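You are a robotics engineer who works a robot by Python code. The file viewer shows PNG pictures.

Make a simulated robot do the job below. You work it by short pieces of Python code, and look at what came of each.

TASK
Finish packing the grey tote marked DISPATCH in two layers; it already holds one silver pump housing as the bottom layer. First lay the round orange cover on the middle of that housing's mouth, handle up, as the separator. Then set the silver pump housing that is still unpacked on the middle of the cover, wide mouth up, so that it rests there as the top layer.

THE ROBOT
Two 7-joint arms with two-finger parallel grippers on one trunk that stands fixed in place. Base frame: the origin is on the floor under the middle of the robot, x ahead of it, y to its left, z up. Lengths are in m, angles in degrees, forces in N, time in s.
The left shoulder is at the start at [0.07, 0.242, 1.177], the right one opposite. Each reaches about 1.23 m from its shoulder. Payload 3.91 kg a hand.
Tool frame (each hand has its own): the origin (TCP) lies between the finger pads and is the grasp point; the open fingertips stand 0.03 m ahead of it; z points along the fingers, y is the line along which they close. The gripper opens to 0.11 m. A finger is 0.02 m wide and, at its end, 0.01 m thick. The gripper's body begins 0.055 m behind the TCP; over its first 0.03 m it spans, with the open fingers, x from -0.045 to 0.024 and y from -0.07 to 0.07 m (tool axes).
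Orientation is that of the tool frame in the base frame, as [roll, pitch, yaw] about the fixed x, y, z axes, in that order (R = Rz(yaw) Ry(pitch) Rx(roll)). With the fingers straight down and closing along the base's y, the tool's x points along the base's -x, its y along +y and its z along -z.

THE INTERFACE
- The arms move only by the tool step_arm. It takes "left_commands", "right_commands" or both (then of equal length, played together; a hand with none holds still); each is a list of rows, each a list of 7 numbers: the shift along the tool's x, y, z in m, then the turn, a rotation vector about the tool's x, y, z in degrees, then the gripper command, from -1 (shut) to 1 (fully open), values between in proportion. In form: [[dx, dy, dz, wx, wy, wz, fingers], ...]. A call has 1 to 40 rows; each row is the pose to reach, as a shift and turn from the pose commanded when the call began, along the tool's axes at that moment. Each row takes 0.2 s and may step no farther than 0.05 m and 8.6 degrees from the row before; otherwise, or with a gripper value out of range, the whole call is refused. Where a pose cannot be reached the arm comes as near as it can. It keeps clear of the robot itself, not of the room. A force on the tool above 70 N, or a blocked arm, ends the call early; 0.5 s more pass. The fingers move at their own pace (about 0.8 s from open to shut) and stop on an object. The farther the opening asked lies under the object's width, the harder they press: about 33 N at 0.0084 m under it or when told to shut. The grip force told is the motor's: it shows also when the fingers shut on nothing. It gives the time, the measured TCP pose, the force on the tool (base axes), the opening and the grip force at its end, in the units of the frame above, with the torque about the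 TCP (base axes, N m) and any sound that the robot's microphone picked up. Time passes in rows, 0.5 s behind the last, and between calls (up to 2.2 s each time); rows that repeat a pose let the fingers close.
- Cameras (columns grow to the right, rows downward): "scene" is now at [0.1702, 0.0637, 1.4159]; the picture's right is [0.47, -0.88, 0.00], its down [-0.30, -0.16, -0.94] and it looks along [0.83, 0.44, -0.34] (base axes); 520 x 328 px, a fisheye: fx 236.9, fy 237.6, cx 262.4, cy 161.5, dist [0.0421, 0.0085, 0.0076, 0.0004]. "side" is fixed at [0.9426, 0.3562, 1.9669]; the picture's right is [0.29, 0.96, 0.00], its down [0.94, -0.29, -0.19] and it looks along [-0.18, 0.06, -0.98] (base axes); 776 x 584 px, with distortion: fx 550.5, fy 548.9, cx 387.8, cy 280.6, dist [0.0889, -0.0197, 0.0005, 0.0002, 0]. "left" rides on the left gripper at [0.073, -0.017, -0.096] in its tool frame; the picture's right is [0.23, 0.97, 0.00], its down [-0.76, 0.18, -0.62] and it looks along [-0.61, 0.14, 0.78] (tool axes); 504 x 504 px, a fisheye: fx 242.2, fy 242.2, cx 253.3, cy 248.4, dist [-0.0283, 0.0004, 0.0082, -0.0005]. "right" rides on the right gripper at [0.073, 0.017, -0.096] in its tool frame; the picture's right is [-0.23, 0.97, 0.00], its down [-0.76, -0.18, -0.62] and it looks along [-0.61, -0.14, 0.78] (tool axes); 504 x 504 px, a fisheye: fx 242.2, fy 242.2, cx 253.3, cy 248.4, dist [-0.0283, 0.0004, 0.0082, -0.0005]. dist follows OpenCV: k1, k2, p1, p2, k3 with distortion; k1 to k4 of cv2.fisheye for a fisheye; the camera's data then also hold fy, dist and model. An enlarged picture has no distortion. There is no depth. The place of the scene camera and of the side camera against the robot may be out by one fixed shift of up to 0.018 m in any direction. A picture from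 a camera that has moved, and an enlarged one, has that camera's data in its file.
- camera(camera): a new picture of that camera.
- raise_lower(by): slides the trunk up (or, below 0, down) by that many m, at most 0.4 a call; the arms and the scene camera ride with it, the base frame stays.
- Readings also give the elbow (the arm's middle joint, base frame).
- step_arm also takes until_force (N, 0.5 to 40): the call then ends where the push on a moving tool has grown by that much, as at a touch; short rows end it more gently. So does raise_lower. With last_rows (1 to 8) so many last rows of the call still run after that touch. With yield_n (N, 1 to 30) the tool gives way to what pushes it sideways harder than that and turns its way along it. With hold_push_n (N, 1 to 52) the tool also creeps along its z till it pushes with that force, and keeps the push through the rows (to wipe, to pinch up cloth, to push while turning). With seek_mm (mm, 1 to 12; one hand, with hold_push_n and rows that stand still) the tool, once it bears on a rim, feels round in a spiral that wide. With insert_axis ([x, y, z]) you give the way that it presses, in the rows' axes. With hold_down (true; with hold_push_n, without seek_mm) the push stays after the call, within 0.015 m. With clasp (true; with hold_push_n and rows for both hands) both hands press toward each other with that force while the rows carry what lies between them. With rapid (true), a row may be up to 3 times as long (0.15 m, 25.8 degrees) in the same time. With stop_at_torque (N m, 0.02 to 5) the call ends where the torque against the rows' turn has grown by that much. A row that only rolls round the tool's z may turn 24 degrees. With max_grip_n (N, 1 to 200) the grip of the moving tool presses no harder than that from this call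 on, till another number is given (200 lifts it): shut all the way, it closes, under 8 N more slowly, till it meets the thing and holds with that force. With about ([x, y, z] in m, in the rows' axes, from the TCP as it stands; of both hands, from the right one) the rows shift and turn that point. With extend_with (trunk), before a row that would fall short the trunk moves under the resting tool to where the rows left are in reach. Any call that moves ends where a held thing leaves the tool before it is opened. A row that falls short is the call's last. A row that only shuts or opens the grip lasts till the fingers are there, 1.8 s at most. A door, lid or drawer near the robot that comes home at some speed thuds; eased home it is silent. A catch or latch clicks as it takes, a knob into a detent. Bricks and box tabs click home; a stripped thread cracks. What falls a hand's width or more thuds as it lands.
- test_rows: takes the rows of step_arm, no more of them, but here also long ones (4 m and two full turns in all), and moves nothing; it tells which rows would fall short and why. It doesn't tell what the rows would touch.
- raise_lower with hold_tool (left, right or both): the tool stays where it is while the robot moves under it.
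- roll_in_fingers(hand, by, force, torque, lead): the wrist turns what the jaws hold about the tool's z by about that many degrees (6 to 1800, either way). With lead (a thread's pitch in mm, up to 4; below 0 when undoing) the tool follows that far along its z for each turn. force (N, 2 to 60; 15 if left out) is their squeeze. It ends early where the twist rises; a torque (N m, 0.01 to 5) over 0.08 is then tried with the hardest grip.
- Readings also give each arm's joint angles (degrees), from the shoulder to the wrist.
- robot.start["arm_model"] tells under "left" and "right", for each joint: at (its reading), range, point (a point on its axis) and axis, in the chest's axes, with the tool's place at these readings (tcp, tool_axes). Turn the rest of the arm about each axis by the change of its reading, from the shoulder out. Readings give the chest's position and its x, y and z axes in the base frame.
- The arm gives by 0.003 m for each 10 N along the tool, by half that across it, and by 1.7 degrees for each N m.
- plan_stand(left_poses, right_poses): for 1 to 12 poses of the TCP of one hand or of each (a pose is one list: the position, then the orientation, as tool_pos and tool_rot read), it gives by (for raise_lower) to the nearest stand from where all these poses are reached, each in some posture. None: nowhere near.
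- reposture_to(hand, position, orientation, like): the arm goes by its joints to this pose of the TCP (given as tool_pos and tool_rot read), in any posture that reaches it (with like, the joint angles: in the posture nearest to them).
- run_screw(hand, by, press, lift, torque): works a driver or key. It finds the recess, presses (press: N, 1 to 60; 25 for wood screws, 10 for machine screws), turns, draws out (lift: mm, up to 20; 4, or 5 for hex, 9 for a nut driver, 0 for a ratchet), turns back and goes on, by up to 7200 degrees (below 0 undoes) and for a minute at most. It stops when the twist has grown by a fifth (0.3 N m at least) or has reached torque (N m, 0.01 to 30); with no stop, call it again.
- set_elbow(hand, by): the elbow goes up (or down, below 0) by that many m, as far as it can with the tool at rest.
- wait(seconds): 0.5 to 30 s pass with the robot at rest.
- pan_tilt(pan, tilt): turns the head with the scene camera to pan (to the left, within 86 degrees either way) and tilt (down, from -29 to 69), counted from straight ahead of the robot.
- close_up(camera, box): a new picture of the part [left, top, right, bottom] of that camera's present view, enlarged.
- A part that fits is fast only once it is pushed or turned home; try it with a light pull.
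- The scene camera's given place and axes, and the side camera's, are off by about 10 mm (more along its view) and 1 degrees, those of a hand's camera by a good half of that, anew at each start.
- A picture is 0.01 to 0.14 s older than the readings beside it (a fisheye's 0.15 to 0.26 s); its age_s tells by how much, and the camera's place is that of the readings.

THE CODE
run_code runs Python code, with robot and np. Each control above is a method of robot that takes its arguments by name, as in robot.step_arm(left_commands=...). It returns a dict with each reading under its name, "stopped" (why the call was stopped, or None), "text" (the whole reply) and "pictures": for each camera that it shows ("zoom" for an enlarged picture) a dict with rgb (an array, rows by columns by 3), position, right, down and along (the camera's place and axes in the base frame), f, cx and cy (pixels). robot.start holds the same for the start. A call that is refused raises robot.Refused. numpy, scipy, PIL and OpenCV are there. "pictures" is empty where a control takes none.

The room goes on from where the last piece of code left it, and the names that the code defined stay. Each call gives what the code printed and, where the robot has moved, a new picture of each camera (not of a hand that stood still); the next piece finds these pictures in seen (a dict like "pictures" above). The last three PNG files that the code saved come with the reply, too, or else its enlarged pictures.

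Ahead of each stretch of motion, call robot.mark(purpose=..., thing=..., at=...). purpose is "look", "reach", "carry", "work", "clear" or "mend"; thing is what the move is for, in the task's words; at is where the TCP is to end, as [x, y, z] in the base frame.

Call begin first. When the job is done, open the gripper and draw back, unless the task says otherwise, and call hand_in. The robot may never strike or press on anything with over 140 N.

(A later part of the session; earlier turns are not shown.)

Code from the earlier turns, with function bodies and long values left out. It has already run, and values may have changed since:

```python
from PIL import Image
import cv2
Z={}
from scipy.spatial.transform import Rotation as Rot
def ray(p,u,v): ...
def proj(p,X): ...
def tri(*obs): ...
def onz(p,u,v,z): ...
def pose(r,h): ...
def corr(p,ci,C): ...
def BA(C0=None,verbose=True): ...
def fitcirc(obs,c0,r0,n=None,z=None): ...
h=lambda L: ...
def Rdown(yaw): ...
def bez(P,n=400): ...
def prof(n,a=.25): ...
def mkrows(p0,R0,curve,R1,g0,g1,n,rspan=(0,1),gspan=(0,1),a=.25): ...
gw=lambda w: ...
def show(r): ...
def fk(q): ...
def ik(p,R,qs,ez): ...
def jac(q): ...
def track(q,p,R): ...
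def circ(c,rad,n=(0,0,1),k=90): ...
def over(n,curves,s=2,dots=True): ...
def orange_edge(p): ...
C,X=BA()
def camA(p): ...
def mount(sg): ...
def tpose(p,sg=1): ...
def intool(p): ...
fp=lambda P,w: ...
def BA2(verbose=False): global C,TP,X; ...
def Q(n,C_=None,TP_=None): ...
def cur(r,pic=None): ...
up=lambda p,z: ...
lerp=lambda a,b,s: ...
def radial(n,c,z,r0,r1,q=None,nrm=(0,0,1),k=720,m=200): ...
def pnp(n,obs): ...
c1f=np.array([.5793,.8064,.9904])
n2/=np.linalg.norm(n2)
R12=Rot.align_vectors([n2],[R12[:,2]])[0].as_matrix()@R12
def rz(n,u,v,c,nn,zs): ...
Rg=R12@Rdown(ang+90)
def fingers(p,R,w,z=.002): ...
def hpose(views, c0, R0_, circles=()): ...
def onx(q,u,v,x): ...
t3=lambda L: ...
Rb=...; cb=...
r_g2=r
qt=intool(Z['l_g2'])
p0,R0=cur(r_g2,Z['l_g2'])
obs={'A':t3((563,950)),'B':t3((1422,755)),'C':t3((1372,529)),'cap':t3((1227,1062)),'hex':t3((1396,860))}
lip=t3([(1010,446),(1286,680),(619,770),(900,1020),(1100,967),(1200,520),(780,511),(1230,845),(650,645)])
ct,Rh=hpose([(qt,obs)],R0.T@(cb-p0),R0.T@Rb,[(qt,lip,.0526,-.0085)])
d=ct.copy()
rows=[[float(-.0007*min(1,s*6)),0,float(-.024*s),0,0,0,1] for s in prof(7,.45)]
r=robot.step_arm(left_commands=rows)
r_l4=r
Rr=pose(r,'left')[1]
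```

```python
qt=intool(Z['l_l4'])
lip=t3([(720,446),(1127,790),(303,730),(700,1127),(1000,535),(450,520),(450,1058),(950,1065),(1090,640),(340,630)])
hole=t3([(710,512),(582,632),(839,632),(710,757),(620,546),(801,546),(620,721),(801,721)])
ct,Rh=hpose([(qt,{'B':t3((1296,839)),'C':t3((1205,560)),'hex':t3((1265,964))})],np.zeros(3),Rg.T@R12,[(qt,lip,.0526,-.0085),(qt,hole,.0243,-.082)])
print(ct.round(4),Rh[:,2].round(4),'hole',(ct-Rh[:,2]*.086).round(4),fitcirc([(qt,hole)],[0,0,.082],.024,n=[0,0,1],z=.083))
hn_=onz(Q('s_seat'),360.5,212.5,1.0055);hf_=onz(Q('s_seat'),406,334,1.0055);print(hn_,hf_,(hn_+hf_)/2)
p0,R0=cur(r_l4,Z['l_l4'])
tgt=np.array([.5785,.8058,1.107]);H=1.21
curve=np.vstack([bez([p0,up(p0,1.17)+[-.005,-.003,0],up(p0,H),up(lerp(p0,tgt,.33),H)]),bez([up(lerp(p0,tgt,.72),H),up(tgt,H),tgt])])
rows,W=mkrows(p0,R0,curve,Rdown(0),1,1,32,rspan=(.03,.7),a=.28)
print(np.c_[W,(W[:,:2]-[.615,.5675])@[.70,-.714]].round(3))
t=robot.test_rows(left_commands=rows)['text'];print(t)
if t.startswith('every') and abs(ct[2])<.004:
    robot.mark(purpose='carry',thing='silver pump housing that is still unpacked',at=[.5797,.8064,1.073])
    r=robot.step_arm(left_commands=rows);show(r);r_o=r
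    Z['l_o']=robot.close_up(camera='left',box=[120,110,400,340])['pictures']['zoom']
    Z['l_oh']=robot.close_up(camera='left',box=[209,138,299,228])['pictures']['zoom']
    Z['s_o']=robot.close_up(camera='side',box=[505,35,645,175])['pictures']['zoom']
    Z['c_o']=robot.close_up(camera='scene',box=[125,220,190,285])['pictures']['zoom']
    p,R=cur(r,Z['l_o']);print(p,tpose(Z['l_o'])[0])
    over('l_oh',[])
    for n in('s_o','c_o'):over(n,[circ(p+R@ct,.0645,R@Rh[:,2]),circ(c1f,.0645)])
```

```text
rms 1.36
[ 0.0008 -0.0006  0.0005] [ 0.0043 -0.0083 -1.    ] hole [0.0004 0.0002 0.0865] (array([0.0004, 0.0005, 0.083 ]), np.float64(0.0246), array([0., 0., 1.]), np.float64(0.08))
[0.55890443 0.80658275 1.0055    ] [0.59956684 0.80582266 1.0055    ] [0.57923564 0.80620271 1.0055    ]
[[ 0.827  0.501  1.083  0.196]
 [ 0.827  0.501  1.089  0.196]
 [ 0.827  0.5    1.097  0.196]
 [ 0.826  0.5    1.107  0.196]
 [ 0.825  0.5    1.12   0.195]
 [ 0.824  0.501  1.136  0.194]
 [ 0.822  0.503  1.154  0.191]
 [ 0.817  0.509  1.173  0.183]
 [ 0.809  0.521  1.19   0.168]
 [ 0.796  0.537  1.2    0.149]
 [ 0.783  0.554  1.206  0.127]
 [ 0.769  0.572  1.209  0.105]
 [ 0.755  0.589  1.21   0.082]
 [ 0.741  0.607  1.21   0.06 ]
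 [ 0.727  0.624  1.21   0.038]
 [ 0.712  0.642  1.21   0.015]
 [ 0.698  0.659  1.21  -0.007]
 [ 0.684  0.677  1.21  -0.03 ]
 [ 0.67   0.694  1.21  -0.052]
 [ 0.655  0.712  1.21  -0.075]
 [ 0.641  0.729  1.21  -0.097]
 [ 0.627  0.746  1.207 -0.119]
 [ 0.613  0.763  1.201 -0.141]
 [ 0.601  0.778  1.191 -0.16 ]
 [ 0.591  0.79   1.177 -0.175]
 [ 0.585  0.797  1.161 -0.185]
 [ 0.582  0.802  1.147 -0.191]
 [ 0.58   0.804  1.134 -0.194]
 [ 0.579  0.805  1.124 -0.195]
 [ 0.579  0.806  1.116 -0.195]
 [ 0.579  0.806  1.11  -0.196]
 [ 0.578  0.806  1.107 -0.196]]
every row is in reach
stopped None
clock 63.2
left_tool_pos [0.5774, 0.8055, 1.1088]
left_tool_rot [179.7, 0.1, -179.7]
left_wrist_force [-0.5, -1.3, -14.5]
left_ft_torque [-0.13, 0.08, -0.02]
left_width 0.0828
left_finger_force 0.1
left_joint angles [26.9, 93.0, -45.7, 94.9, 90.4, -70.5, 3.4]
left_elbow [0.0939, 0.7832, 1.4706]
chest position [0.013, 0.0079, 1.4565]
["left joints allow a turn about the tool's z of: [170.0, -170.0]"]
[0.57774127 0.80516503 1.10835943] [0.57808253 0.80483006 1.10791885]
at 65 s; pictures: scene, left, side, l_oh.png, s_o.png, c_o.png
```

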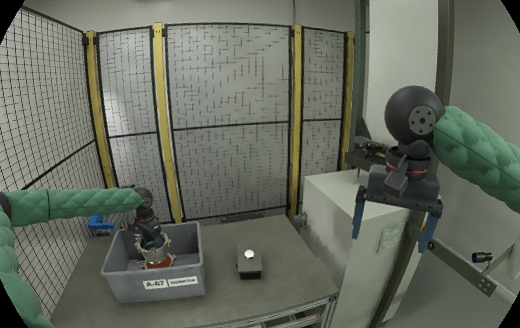

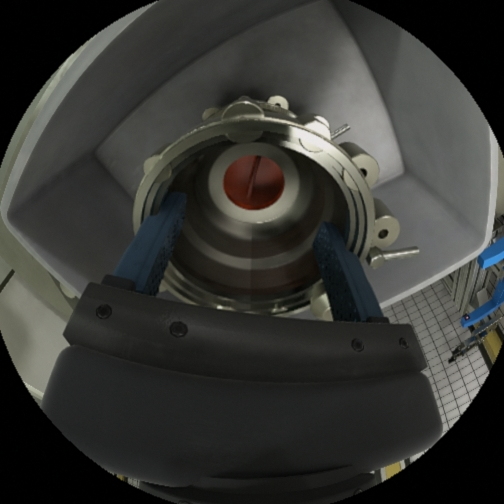

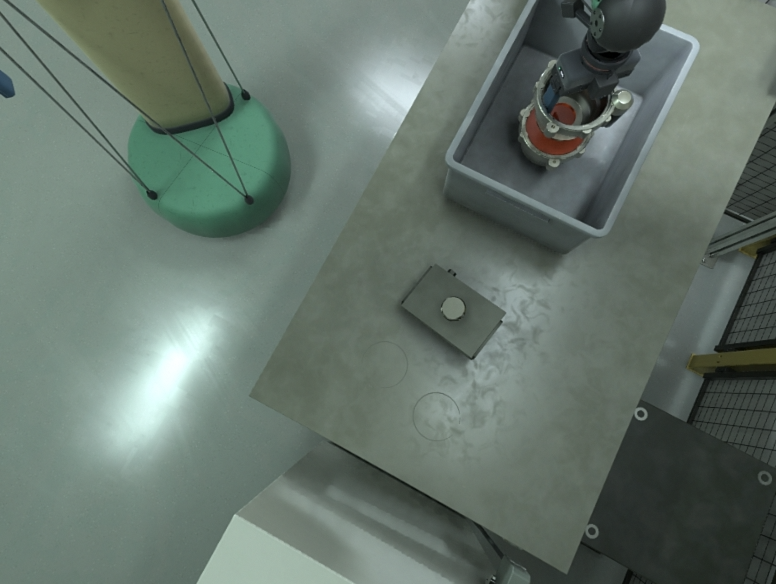

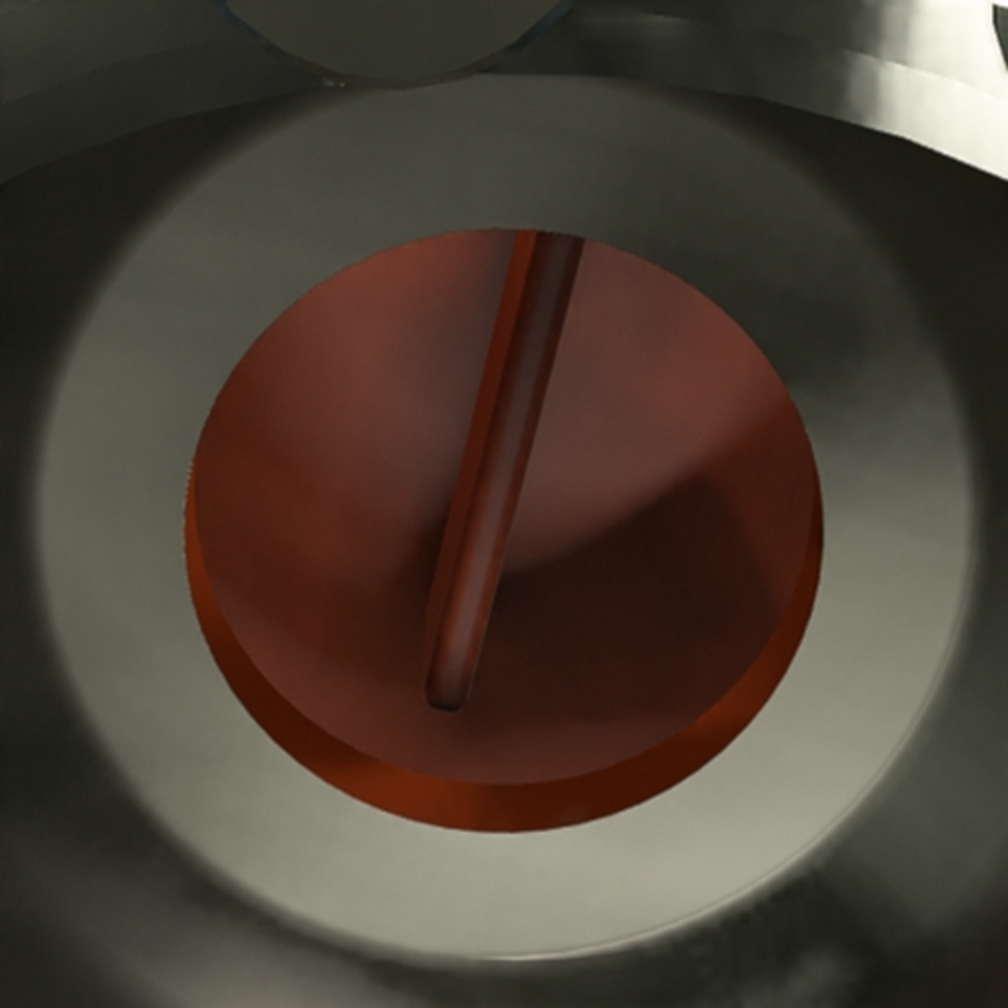

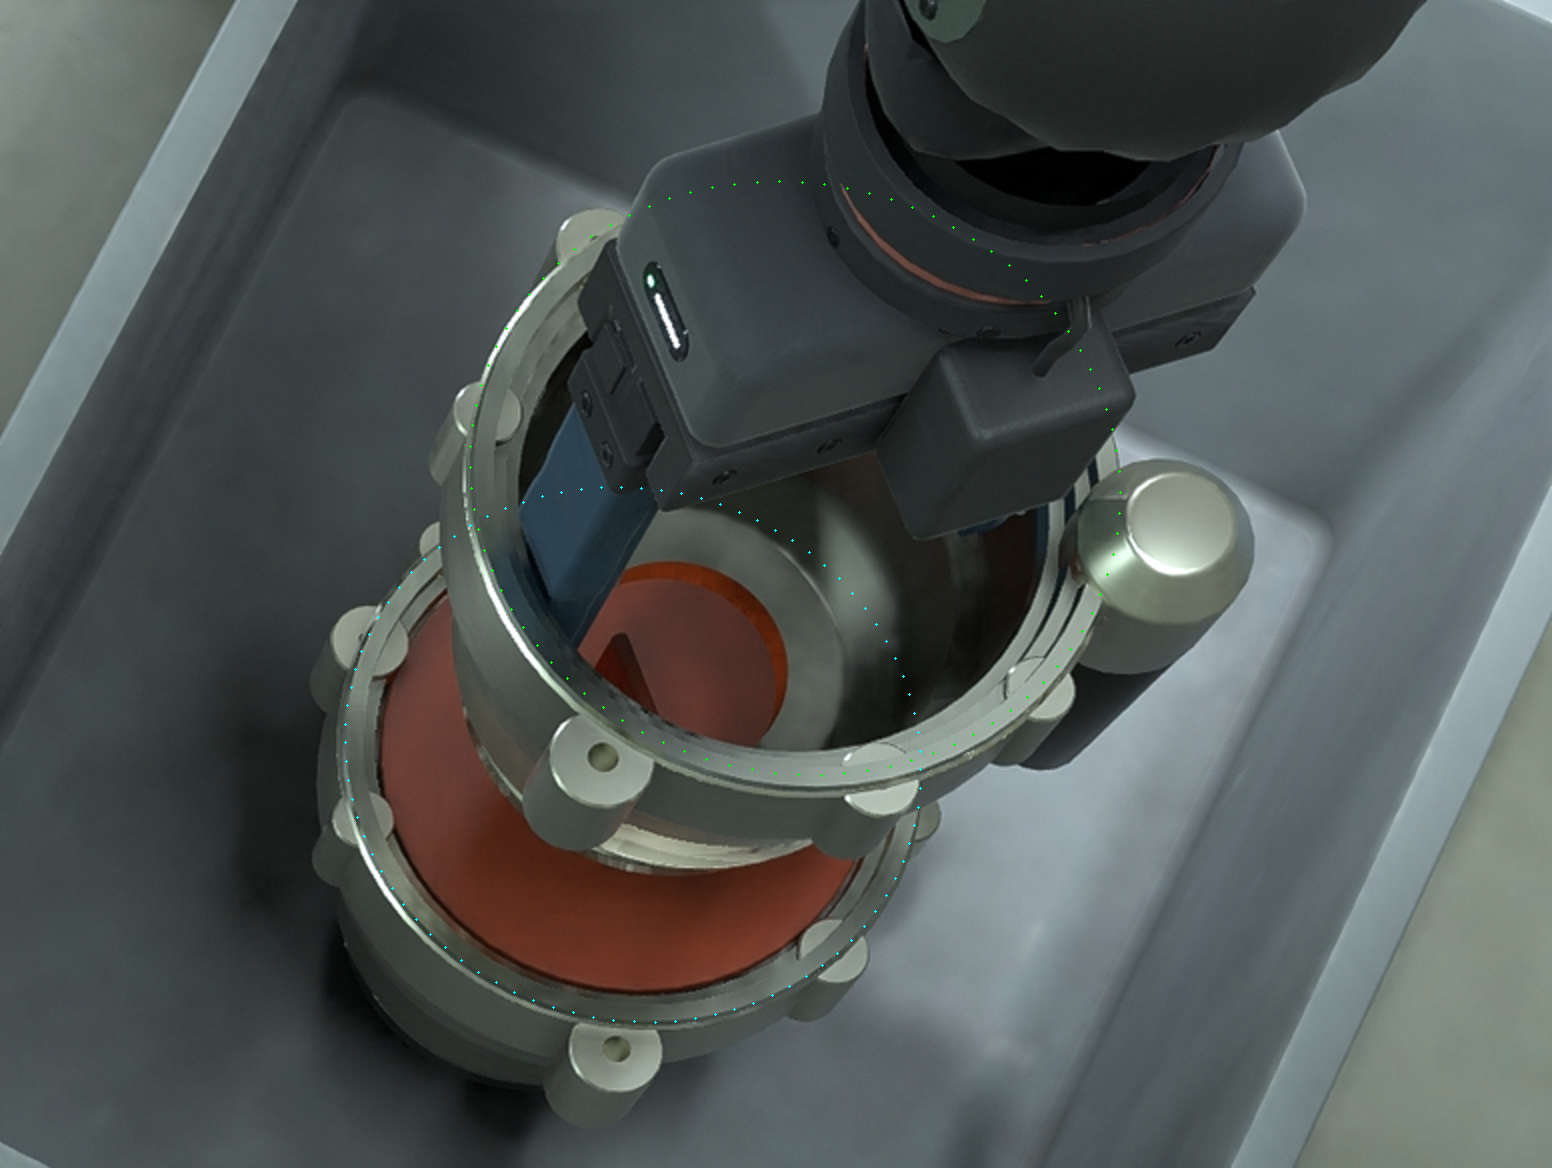

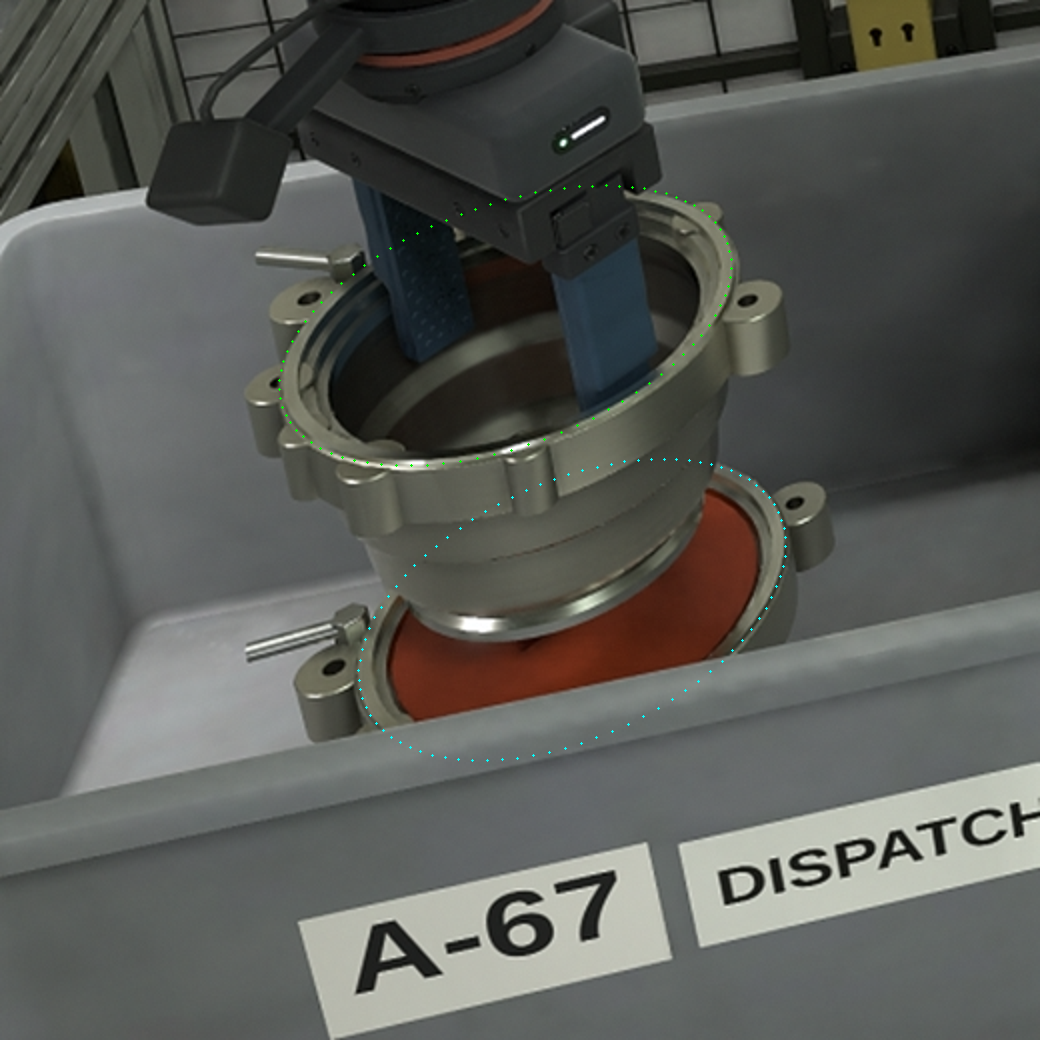

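```python
qh=intool(Z['l_oh'])
top=h([(505,228),(184,530),(824,530),(505,831),(280,316),(730,314),(278,743),(731,744)])
low=h([(500,784),(196,480),(818,480),(300,712),(700,716),(230,618),(785,618)])
print('top',fitcirc([(qh,top)],[0,0,.082],.024,n=[0,0,1],z=.083))
for zz in(.087,.089,.091):print('low',fitcirc([(qh,low)],[0,0,.082],.024,n=[0,0,1],z=zz))
co,Ro=hpose([(Q('s_o'),{'A':(301,378),'cap':(589.5,262)}),(Q('c_o'),{'A':(373.5,150),'B':(154.5,149.3),'hex':(173,127.5),'pipe':(128.5,129)})],p,R@Rh,[(Q('s_o'),h([(670,561),(788,675),(750,592),(625,570),(778,720)]),.0245,-.082),(Q('s_o'),h([(518,470),(810,751),(650,712),(950,718),(1036,540),(580,655)]),.0526,-.0085),(Q('c_o'),h([(331,388),(699,292),(440,459),(600,412),(660,365)]),.0526,-.0085)][:2])
print('rim',co.round(4),Ro[:,2].round(4),'hole',(co-Ro[:,2]*.088).round(4))
# relative: same picture, heights from the reading
for zt in(1.1065,1.1084):
    q=dict(qh);q['position']=np.r_[p[:2],zt]+R@qh['position']
    for k in('right','down','along'):q[k]=R@qh[k]
    hc=fitcirc([(q,top)],[.58,.806,1.02],.024,n=[0,0,1],z=zt-.083);far=onz(q,222.3,355.3,1.0052)
    hs=fitcirc([(Q('s_o'),h([(670,561),(788,675),(750,592),(625,570),(778,720)]))],[.58,.806,1.02],.024,n=[0,0,1],z=zt-.083);near=onz(Q('s_o'),310,316.5,1.0052)
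    print(zt,'hand: hole',hc[:2],'handle mid',(far-[.0218,-.0004,0]).round(4),'| side: hole',hs[:2],'handle mid',(near+[.0218,-.0004,0]).round(4))
a=cv2.cvtColor(Z['l_l4']['rgb'],cv2.COLOR_RGB2GRAY);b=cv2.cvtColor(Z['l_o']['rgb'],cv2.COLOR_RGB2GRAY)
Image.fromarray(np.dstack([a,b,b])).resize((1512,1512),Image.BICUBIC).save('slip.png')
```

```text
top (array([0.0009, 0.0005, 0.083 ]), np.float64(0.0246), array([0., 0., 1.]), np.float64(0.11))
low (array([0.0029, 0.0002, 0.087 ]), np.float64(0.0242), array([0., 0., 1.]), np.float64(0.11))
low (array([0.0021, 0.0004, 0.089 ]), np.float64(0.0245), array([0., 0., 1.]), np.float64(0.11))
low (array([0.0013, 0.0006, 0.091 ]), np.float64(0.0247), array([0., 0., 1.]), np.float64(0.11))
rms 2.02
rim [0.5783 0.8058 1.1046] [ 0.0282 -0.0148  0.9995] hole [0.5758 0.8071 1.0167]
1.1065 hand: hole (array([0.577 , 0.8061, 1.0235]), np.float64(0.0246)) handle mid [0.5784 0.8068 1.0052] | side: hole (array([0.5761, 0.8069, 1.0235]), np.float64(0.0249)) handle mid [0.5795 0.8066 1.0052]
1.1084 hand: hole (array([0.577 , 0.8061, 1.0254]), np.float64(0.0246)) handle mid [0.5793 0.807  1.0052] | side: hole (array([0.5769, 0.806 , 1.0254]), np.float64(0.0249)) handle mid [0.5795 0.8066 1.0052]
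at 65 s; pictures: slip.png
```

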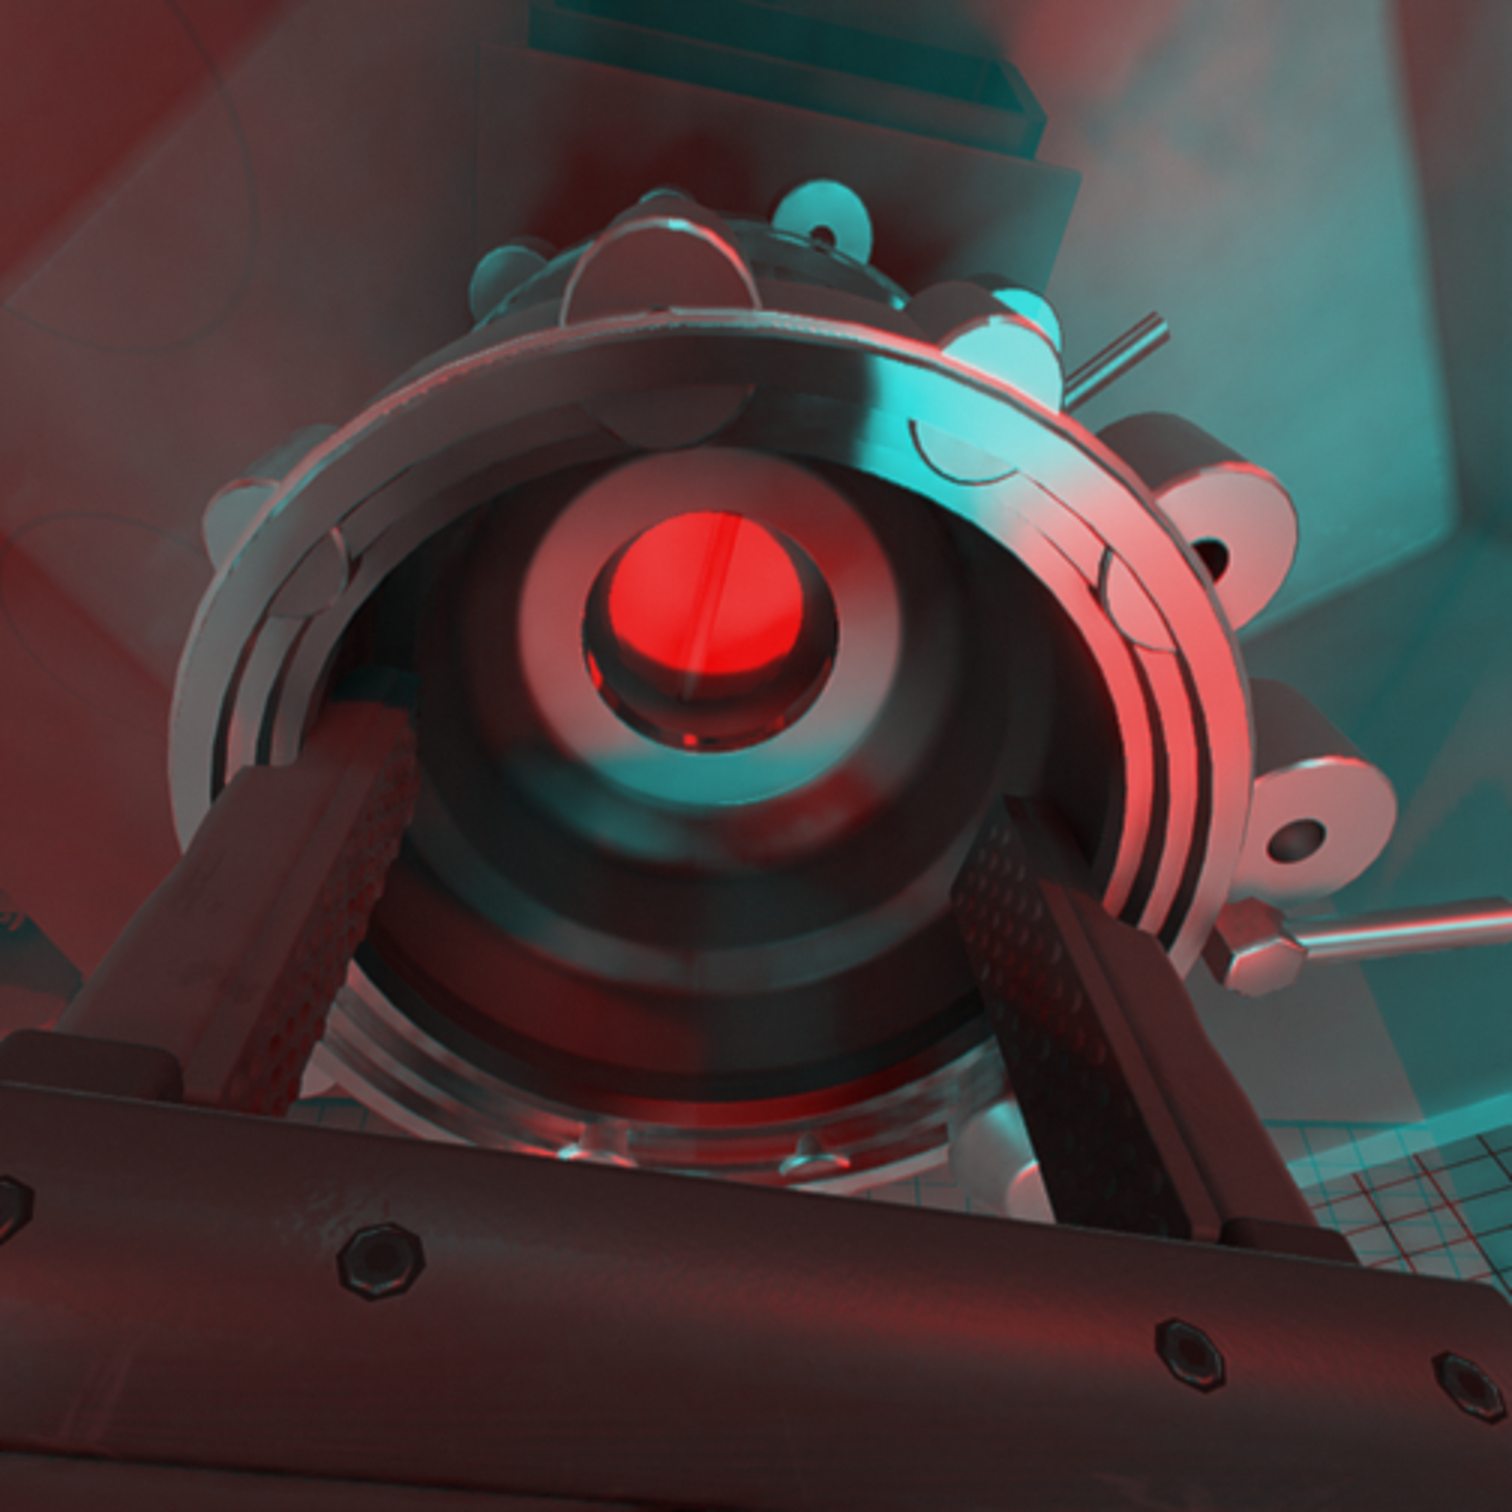

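```python
p0,R0=p,R
Rc=Rot.align_vectors([[0,0,1]],[[.005,-.012,1]])[0].as_matrix();R1=Rc@R0
hb=np.array([.001,.0005,.088])
dl=np.array([.0025,.0006,-.020]);p1=p0+R0@hb+dl-R1@hb
cvv=bez([p0,np.r_[p1[:2],p0[2]-.002],np.r_[p1[:2],p0[2]-.004],np.r_[p1[:2],p0[2]-.008],p1])
rows,W=mkrows(p0,R0,cvv,R1,1,1,7,rspan=(0,.35),a=.3);print((W-p0).round(4))
robot.mark(purpose='carry',thing='silver pump housing that is still unpacked',at=[float(p1[0]),float(p1[1]),1.077])
r=robot.step_arm(left_commands=rows);show(r);r_i=r
Z['l_ih']=robot.close_up(camera='left',box=[209,138,299,228])['pictures']['zoom'];over('l_ih',[])
if r['stopped'] is None and r['left_wrist_force'][2]<-13:
    r=robot.step_arm(left_commands=[[0,0,float(z),0,0,0,1] for z in np.arange(1,10)*.0025],until_force=13);show(r);r_s=r
Z['l_s']=robot.close_up(camera='left',box=[209,138,299,228])['pictures']['zoom'];over('l_s',[])
Z['c_s']=robot.close_up(camera='scene',box=[125,225,190,290])['pictures']['zoom'];over('c_s',[])
```

```text
[[ 0.0007  0.0006 -0.0008]
 [ 0.0018  0.0014 -0.0037]
 [ 0.002   0.0016 -0.0076]
 [ 0.0021  0.0017 -0.0116]
 [ 0.0021  0.0017 -0.0156]
 [ 0.0021  0.0017 -0.0187]
 [ 0.0021  0.0017 -0.02  ]]
stopped None
clock 67.3
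left_tool_pos [0.5792, 0.8071, 1.0881]
left_tool_rot [-179.7, 0.3, -179.8]
left_wrist_force [0.4, -0.3, -15.2]
left_ft_torque [-0.15, 0.05, 0.02]
left_width 0.083
left_finger_force 0.0
left_joint angles [26.2, 91.9, -46.3, 93.8, 90.4, -69.0, 2.8]
left_elbow [0.0982, 0.7828, 1.4583]
chest position [0.0128, 0.0078, 1.4565]
["left joints allow a turn about the tool's z of: [170.0, -170.0]"]
stopped None
clock 70.2
left_tool_pos [0.5803, 0.8065, 1.0764]
left_tool_rot [-179.7, 0.5, -179.7]
left_wrist_force [-2.8, -2.1, 10.9]
left_ft_torque [-0.25, 0.14, -0.08]
left_width 0.0831
left_finger_force 0.1
left_joint angles [25.7, 90.6, -46.3, 92.4, 89.7, -68.6, 2.4]
left_elbow [0.1007, 0.7827, 1.448]
chest position [0.0093, 0.0049, 1.4572]
["left joints allow a turn about the tool's z of: [170.0, -170.0]"]
at 71 s; pictures: scene, left, side, l_ih.png, l_s.png, c_s.png
```

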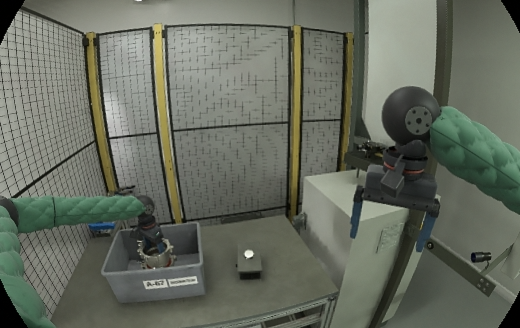

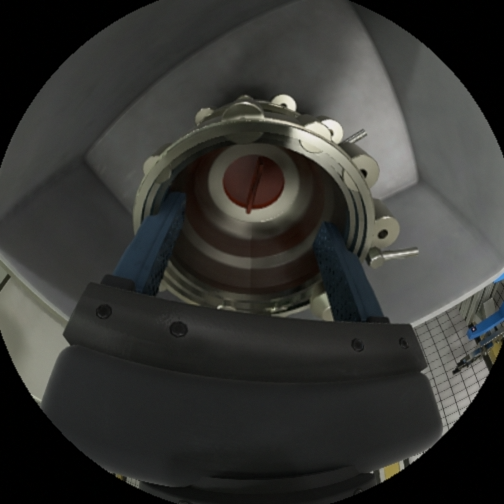

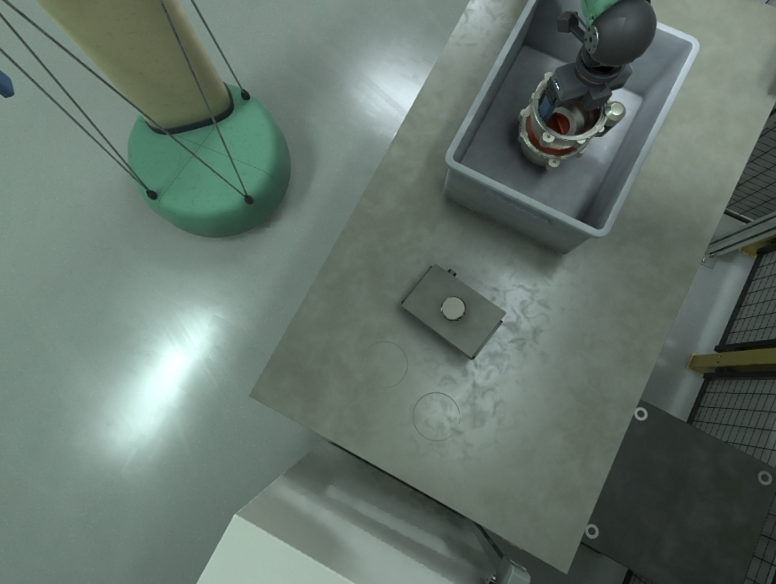

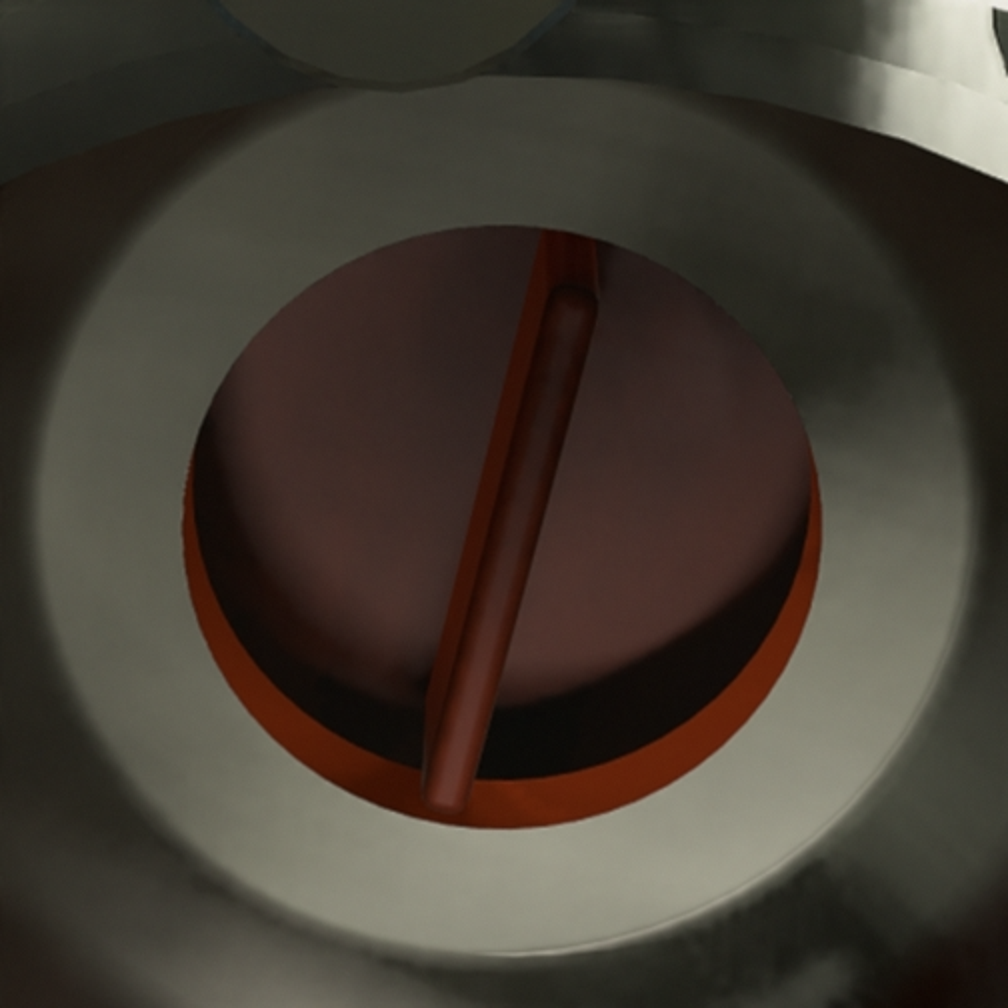

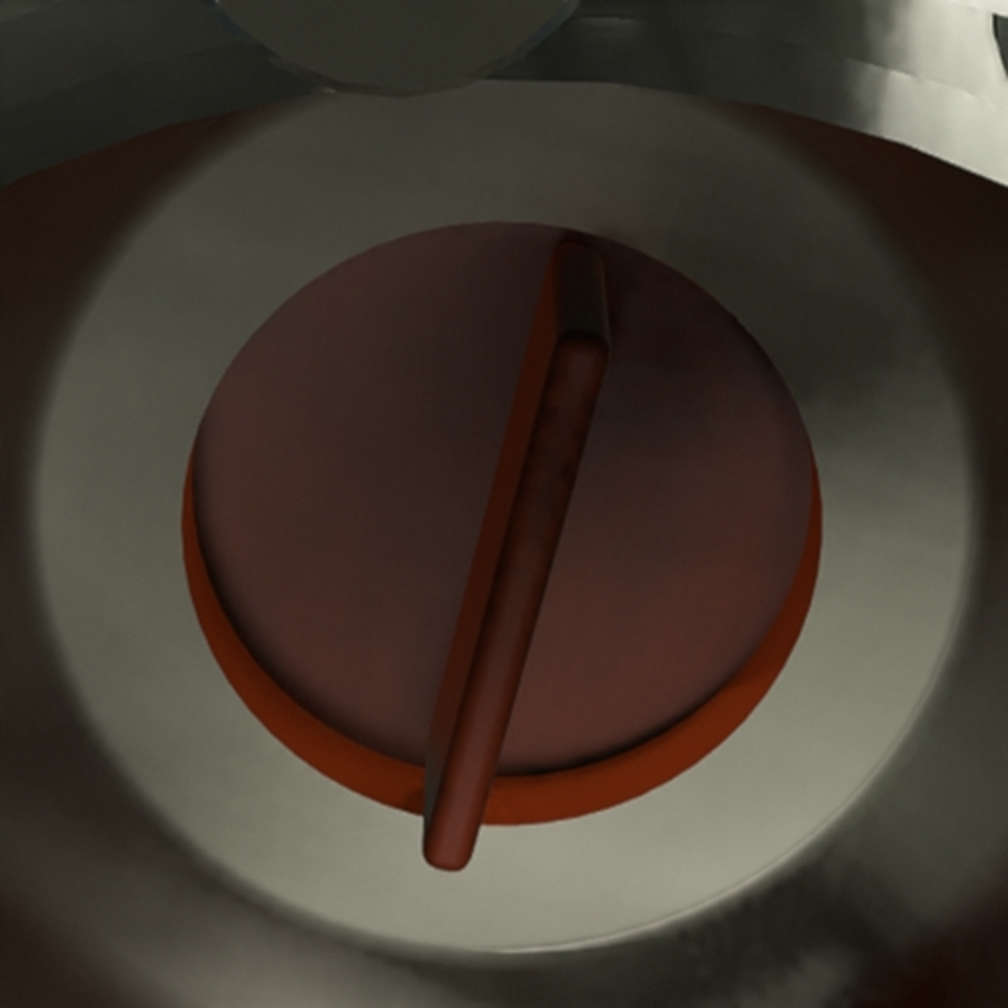

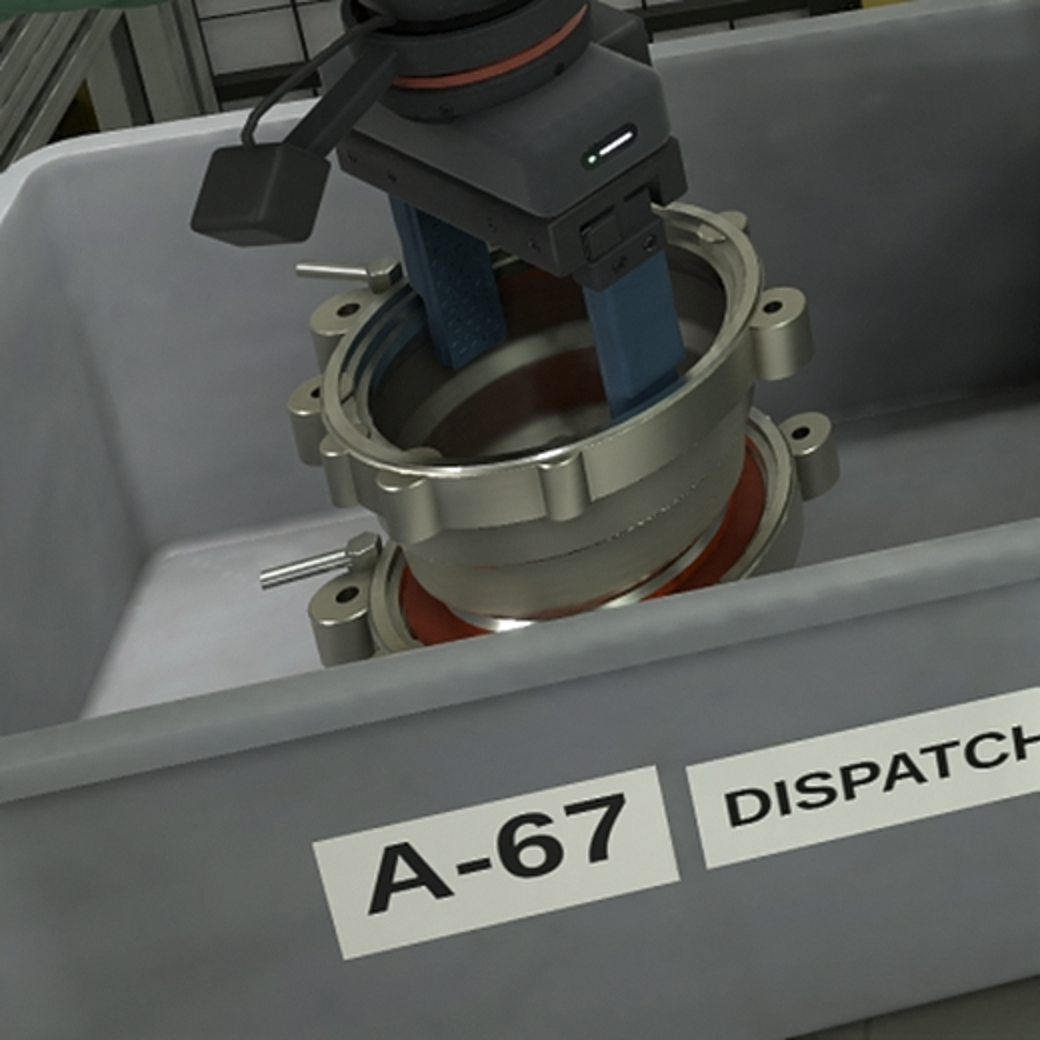

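```python
p0,R0=cur(r_s,Z['l_s'])
end=np.array([.55,.70,1.25])
robot.mark(purpose='clear',thing='silver pump housing',at=[float(x) for x in end])
g=gw(.06)
ps=p0+[0,0,.003]
curve=np.vstack([[ps],bez([up(ps,1.13),up(ps,1.22),end])])
rows,W=mkrows(p0,R0,curve,R0,g,1,13,gspan=(.35,.9),a=.35)
rows=[[0,0,-.003,0,0,0,1],[0,0,-.003,0,0,0,g]]+rows
t=robot.test_rows(left_commands=rows)['text'];print(t)
r=robot.step_arm(left_commands=rows);show(r)
Z['s_e']=robot.close_up(camera='side',box=[505,55,635,175])['pictures']['zoom']
Z['c_e']=robot.close_up(camera='scene',box=[125,225,190,290])['pictures']['zoom']
u,v=proj(corr(robot.camera(camera='left')['pictures']['left'],2,C),[.5795,.8064,1.04])[0]
Z['l_e']=robot.close_up(camera='left',box=[int(u-85),int(v-85),int(u+85),int(v+85)])['pictures']['zoom']
for n in('s_e','c_e','l_e'):over(n,[circ([.5793,.8064,1.0745],.0645),circ(c1f,.0645)])
```

```text
every row is in reach
stopped None
clock 76.7
left_tool_pos [0.5468, 0.7009, 1.2447]
left_tool_rot [-179.7, 0.4, 179.8]
left_wrist_force [0.5, -0.5, -0.1]
left_ft_torque [-0.03, -0.03, -0.02]
left_width 0.11
left_finger_force 0.1
left_joint angles [34.6, 100.6, -43.4, 111.2, 95.1, -78.3, 13.9]
left_elbow [0.0509, 0.7782, 1.5334]
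chest position [0.011, 0.0055, 1.4568]
["left joints allow a turn about the tool's z of: [180.0, -160.0]"]
at 77 s; pictures: scene, left, side, s_e.png, c_e.png, l_e.png
```

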